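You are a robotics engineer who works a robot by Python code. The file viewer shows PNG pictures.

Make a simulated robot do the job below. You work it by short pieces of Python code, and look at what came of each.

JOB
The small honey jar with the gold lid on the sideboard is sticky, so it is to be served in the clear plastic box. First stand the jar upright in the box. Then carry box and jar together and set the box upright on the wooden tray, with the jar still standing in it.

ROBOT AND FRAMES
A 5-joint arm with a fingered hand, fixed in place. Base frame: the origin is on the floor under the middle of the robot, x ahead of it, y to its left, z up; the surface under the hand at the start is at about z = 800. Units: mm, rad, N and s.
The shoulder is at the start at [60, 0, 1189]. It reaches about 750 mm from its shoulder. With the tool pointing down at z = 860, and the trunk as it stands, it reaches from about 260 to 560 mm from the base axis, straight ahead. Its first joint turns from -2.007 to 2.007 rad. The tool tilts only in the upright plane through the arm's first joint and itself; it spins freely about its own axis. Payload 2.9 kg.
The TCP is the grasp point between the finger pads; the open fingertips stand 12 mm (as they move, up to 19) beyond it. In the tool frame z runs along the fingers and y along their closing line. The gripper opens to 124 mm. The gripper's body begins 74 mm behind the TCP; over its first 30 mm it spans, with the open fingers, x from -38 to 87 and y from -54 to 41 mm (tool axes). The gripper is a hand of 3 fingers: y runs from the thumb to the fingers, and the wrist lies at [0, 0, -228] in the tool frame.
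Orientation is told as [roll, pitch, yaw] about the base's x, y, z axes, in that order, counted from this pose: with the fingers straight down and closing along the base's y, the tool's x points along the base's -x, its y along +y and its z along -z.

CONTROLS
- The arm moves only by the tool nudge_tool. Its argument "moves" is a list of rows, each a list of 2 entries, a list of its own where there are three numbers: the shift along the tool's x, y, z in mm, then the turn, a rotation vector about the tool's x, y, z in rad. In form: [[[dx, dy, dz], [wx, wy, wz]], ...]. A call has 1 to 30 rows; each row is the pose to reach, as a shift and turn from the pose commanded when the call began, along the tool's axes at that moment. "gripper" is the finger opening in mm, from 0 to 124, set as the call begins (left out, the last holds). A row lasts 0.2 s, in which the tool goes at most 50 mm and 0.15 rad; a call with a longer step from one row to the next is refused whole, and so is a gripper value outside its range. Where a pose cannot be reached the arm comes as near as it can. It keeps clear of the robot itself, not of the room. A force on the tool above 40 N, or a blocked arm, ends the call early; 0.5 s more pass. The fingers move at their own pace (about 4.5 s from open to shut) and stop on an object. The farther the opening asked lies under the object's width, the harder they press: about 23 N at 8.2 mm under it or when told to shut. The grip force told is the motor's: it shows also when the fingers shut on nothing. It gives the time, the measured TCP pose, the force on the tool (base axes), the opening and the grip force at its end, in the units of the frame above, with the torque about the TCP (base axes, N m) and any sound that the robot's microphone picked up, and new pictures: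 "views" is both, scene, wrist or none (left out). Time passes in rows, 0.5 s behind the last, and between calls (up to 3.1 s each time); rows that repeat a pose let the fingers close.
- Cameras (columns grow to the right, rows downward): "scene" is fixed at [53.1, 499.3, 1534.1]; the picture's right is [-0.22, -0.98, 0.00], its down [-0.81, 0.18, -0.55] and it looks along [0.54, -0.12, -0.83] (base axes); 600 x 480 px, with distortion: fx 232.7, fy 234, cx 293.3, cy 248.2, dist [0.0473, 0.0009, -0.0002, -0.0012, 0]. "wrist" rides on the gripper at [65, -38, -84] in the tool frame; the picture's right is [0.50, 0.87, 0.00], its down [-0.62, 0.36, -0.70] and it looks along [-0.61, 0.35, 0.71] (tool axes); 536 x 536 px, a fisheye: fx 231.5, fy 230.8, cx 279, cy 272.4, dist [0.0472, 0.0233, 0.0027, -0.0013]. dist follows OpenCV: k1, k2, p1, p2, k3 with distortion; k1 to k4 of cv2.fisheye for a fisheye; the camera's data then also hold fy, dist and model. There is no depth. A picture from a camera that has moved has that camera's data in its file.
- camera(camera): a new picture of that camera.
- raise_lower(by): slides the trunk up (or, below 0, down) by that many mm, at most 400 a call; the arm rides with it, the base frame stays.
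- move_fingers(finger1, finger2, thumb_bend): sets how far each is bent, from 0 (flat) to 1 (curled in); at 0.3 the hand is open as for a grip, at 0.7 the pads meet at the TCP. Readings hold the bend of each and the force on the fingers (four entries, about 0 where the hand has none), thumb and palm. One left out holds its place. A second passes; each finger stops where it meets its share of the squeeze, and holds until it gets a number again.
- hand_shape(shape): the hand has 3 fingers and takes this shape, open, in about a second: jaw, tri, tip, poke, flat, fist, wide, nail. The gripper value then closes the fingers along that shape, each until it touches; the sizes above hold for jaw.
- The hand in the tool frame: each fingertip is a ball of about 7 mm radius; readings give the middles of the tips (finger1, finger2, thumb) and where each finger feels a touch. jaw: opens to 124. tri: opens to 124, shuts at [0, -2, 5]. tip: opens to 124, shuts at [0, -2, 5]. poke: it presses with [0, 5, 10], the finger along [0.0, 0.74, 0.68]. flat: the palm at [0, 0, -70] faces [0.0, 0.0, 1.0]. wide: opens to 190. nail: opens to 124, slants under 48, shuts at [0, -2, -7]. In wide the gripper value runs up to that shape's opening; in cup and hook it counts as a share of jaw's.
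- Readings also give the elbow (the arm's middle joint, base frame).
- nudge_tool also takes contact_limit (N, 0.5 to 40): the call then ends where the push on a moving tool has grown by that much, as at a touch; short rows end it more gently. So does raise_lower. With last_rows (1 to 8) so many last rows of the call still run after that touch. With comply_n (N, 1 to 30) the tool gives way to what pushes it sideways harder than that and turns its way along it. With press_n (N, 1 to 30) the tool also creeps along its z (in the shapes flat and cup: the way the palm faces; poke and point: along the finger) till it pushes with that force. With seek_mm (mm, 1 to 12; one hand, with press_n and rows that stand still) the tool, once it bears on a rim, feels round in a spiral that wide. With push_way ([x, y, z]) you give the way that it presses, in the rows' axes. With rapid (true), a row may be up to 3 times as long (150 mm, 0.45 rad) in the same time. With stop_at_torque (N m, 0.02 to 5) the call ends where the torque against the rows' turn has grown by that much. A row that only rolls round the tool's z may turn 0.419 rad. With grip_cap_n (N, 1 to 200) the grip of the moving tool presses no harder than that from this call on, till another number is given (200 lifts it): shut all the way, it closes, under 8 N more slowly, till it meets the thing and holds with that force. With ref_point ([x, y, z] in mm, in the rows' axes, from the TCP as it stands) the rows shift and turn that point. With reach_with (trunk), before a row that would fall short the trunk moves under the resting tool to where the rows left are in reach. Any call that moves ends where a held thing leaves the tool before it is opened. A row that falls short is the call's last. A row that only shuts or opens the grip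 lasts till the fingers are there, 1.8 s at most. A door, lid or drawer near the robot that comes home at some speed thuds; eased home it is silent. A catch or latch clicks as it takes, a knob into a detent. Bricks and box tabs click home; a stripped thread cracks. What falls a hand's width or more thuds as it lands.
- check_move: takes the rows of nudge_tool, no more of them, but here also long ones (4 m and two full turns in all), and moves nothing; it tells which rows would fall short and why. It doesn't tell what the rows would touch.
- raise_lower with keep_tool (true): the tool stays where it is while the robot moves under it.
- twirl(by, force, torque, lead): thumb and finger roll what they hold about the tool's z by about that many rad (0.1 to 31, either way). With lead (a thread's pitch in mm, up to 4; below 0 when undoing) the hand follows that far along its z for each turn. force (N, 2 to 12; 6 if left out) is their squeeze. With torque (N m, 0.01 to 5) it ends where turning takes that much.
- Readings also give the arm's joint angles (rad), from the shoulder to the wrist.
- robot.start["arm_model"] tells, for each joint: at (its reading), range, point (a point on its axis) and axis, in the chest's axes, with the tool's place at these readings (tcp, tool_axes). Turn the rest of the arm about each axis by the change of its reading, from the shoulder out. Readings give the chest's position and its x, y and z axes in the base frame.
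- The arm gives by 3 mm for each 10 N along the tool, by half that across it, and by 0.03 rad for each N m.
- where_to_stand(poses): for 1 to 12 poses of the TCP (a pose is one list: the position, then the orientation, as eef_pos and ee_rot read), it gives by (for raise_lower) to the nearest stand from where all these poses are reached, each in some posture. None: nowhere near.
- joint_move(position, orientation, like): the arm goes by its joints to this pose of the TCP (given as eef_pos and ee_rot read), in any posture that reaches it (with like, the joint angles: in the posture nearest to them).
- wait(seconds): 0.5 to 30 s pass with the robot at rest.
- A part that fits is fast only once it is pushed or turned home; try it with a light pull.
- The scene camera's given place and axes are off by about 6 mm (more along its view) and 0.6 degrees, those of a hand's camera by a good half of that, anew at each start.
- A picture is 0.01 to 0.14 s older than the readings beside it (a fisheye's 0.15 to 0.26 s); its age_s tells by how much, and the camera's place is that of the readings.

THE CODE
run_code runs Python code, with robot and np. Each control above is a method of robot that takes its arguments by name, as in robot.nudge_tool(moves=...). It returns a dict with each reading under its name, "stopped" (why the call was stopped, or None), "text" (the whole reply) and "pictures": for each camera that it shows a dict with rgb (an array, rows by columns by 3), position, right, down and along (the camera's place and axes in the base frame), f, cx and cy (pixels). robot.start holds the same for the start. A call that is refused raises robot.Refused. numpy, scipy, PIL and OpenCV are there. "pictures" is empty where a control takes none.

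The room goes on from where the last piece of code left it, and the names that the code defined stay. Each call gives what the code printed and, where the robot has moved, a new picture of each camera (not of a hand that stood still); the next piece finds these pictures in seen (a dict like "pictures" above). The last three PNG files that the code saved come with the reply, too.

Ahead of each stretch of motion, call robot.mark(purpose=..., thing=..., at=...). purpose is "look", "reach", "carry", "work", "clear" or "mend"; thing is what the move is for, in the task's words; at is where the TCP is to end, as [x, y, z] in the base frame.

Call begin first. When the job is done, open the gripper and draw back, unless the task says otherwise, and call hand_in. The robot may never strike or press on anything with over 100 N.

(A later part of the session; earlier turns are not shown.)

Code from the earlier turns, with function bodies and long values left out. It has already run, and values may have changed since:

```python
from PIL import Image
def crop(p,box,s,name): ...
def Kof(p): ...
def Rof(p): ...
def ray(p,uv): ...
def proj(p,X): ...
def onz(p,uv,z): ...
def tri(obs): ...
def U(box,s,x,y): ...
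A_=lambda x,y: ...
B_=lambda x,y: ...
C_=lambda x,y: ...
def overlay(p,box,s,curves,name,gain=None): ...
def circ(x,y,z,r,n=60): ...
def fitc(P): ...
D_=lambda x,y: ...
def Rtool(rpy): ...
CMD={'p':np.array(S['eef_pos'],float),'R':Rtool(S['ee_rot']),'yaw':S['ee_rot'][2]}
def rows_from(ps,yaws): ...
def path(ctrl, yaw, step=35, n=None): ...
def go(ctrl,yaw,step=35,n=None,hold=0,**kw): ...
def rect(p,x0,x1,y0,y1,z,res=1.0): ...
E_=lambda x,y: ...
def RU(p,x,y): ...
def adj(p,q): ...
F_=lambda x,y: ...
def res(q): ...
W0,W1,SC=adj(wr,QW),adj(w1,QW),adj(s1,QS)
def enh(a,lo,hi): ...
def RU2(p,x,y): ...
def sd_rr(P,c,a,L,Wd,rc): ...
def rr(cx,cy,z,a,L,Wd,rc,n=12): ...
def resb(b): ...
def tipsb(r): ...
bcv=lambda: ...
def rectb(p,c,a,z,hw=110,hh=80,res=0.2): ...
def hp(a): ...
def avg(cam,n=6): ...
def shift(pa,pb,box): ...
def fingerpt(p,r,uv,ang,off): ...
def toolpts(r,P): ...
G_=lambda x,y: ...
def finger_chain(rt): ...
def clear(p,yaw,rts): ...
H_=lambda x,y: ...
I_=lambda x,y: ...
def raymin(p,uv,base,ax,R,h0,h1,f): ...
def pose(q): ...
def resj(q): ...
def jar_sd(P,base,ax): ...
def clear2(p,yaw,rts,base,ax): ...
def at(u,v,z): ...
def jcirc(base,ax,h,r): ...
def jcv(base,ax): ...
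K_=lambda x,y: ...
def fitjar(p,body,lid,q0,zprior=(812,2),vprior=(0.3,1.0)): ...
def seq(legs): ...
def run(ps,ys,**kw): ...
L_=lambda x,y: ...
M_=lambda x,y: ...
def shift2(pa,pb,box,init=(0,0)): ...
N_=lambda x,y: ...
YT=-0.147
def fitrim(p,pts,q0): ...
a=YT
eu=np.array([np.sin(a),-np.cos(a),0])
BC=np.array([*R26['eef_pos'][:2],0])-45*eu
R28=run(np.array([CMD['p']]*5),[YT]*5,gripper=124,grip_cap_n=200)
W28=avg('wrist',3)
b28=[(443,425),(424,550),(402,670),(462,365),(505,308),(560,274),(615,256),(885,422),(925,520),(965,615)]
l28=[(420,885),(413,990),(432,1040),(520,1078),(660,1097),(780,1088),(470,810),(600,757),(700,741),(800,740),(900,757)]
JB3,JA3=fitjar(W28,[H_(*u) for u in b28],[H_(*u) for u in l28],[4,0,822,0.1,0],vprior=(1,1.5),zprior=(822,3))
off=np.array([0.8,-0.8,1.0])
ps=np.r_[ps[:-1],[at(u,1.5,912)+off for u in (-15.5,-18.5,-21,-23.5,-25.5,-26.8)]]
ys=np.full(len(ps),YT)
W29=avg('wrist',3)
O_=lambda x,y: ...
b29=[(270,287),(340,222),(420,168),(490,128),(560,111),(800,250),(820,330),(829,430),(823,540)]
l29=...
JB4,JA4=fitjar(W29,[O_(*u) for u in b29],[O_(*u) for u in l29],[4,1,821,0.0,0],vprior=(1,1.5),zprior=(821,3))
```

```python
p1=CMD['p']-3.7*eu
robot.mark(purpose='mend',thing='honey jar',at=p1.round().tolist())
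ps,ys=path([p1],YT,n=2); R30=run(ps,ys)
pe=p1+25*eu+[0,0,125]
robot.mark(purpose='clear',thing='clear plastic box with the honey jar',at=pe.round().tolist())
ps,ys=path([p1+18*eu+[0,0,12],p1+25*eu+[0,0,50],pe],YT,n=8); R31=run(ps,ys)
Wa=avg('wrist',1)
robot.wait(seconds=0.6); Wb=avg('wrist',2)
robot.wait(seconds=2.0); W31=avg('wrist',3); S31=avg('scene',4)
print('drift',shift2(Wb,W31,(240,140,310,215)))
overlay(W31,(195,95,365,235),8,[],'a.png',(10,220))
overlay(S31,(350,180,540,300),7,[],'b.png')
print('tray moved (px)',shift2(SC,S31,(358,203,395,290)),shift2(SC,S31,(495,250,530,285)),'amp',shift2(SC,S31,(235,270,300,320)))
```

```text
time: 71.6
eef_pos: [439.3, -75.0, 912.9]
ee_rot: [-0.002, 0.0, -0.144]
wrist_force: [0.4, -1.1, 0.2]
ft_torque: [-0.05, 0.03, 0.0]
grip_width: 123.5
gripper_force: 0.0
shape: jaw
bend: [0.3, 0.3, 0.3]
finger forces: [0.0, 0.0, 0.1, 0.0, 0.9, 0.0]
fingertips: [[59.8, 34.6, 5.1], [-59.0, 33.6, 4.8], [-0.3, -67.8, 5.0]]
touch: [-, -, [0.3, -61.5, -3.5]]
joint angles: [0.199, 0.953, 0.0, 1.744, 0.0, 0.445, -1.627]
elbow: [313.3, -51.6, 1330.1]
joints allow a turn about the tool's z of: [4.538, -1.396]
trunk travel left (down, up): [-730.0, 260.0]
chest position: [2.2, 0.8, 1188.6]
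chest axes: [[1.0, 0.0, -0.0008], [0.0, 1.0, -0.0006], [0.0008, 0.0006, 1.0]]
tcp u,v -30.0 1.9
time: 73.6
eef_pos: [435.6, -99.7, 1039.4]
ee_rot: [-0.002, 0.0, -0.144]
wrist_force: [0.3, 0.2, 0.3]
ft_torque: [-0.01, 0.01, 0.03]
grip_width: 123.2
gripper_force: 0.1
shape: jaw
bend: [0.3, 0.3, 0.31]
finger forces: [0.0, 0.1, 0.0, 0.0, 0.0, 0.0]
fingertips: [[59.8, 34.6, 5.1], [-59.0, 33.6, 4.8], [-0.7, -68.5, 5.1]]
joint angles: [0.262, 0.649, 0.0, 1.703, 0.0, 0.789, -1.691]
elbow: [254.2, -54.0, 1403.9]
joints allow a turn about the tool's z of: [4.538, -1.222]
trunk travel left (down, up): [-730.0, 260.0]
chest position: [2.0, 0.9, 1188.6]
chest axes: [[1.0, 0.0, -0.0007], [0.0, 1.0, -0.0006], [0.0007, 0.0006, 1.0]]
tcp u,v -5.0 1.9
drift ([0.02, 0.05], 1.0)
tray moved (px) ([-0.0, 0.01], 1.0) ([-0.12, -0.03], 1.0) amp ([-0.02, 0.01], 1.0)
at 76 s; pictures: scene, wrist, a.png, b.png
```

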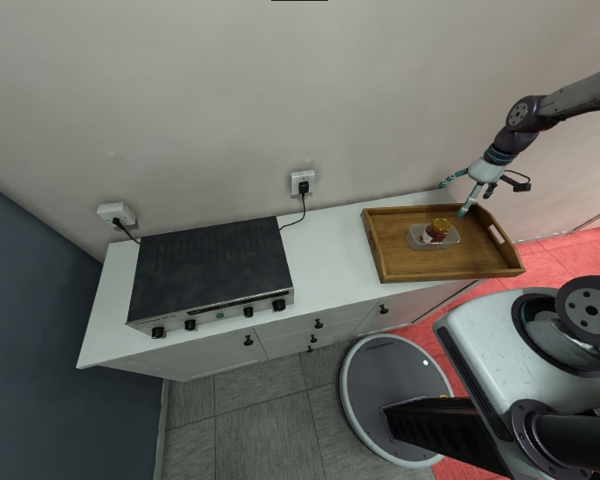

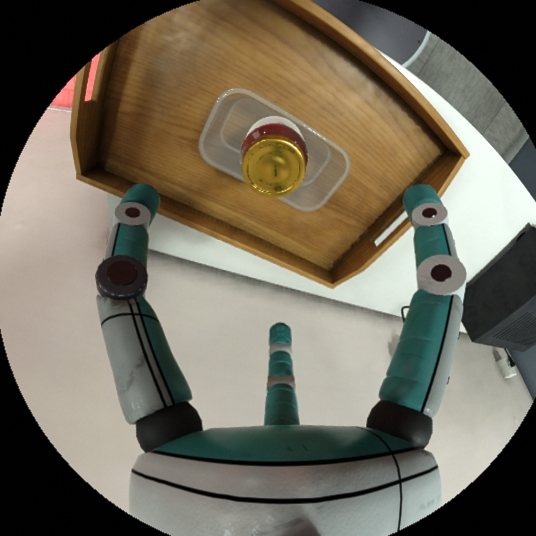

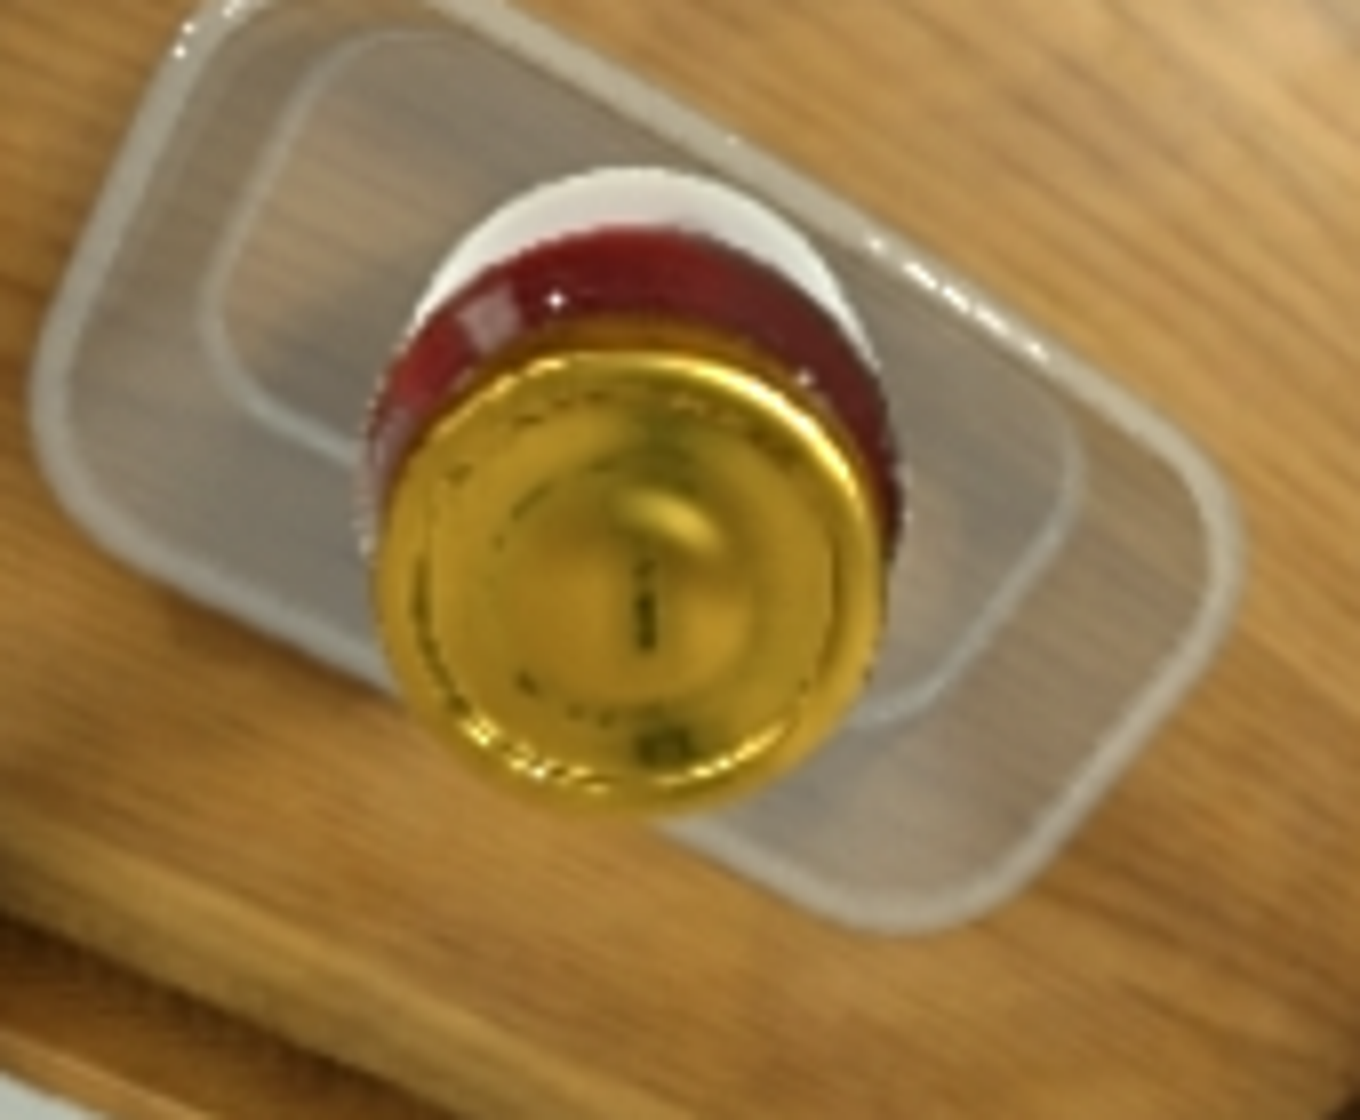

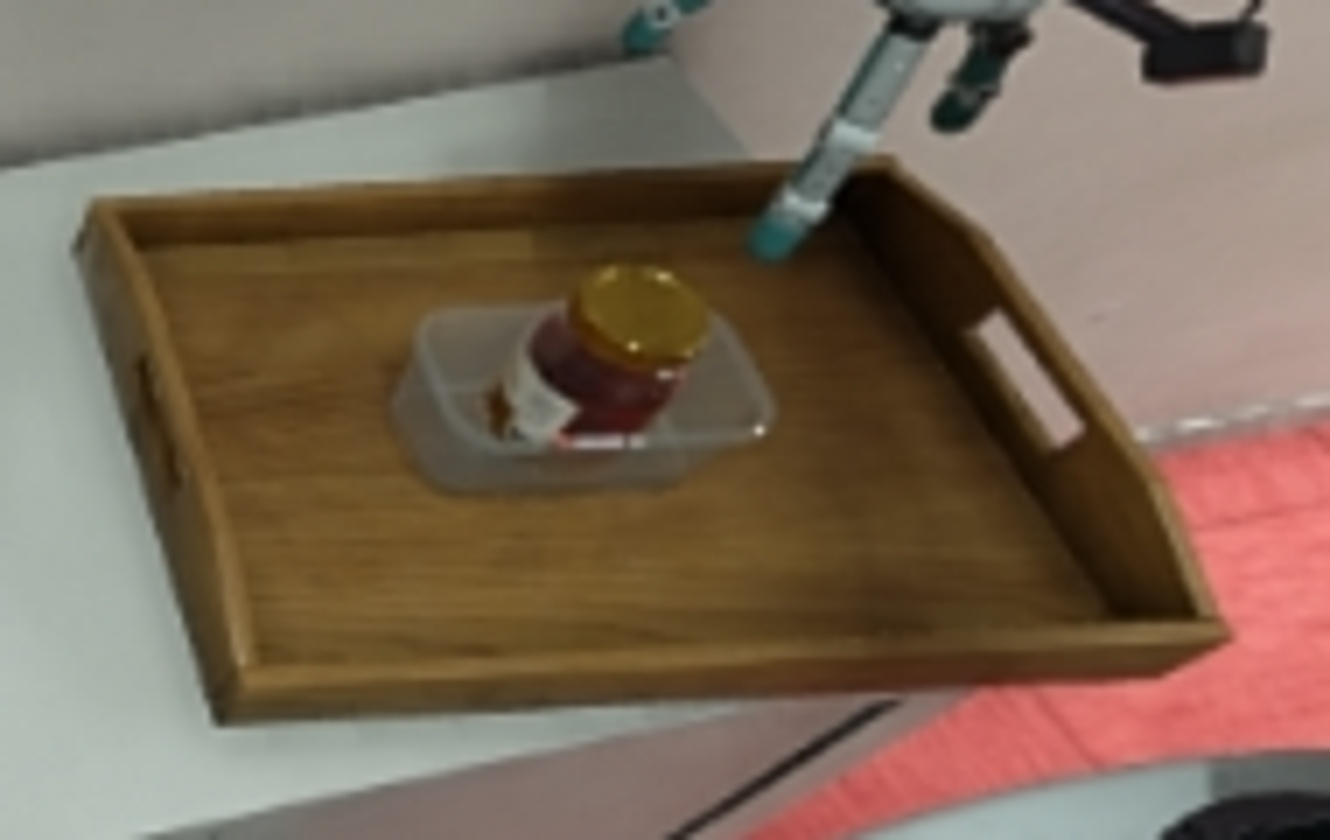

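```python
Q_=lambda x,y:U((195,95),8,x,y)
_=fitjar(W31,[Q_(*u) for u in [(358,470),(378,380),(418,298),(480,222),(560,178),(650,164),(740,192),(810,260),(865,350),(897,440)]],
 [Q_(*u) for u in [(372,600),(400,700),(480,783),(600,820),(720,805),(830,735),(885,620),(880,500),(770,358),(640,315),(510,345)]],[4,1,821,0,0],vprior=(1,1.5),zprior=(821,2))
```

```text
base uvz [  5.6   0.3 823.7] lean u,v deg [-1.9  0.4] R 34.3 lid uvz 2.4 1.0 920.7 max res 1.5
at 76 s; pictures: none, as the robot has not moved
```

Request:
hand_in()

```text
Handed in.
```

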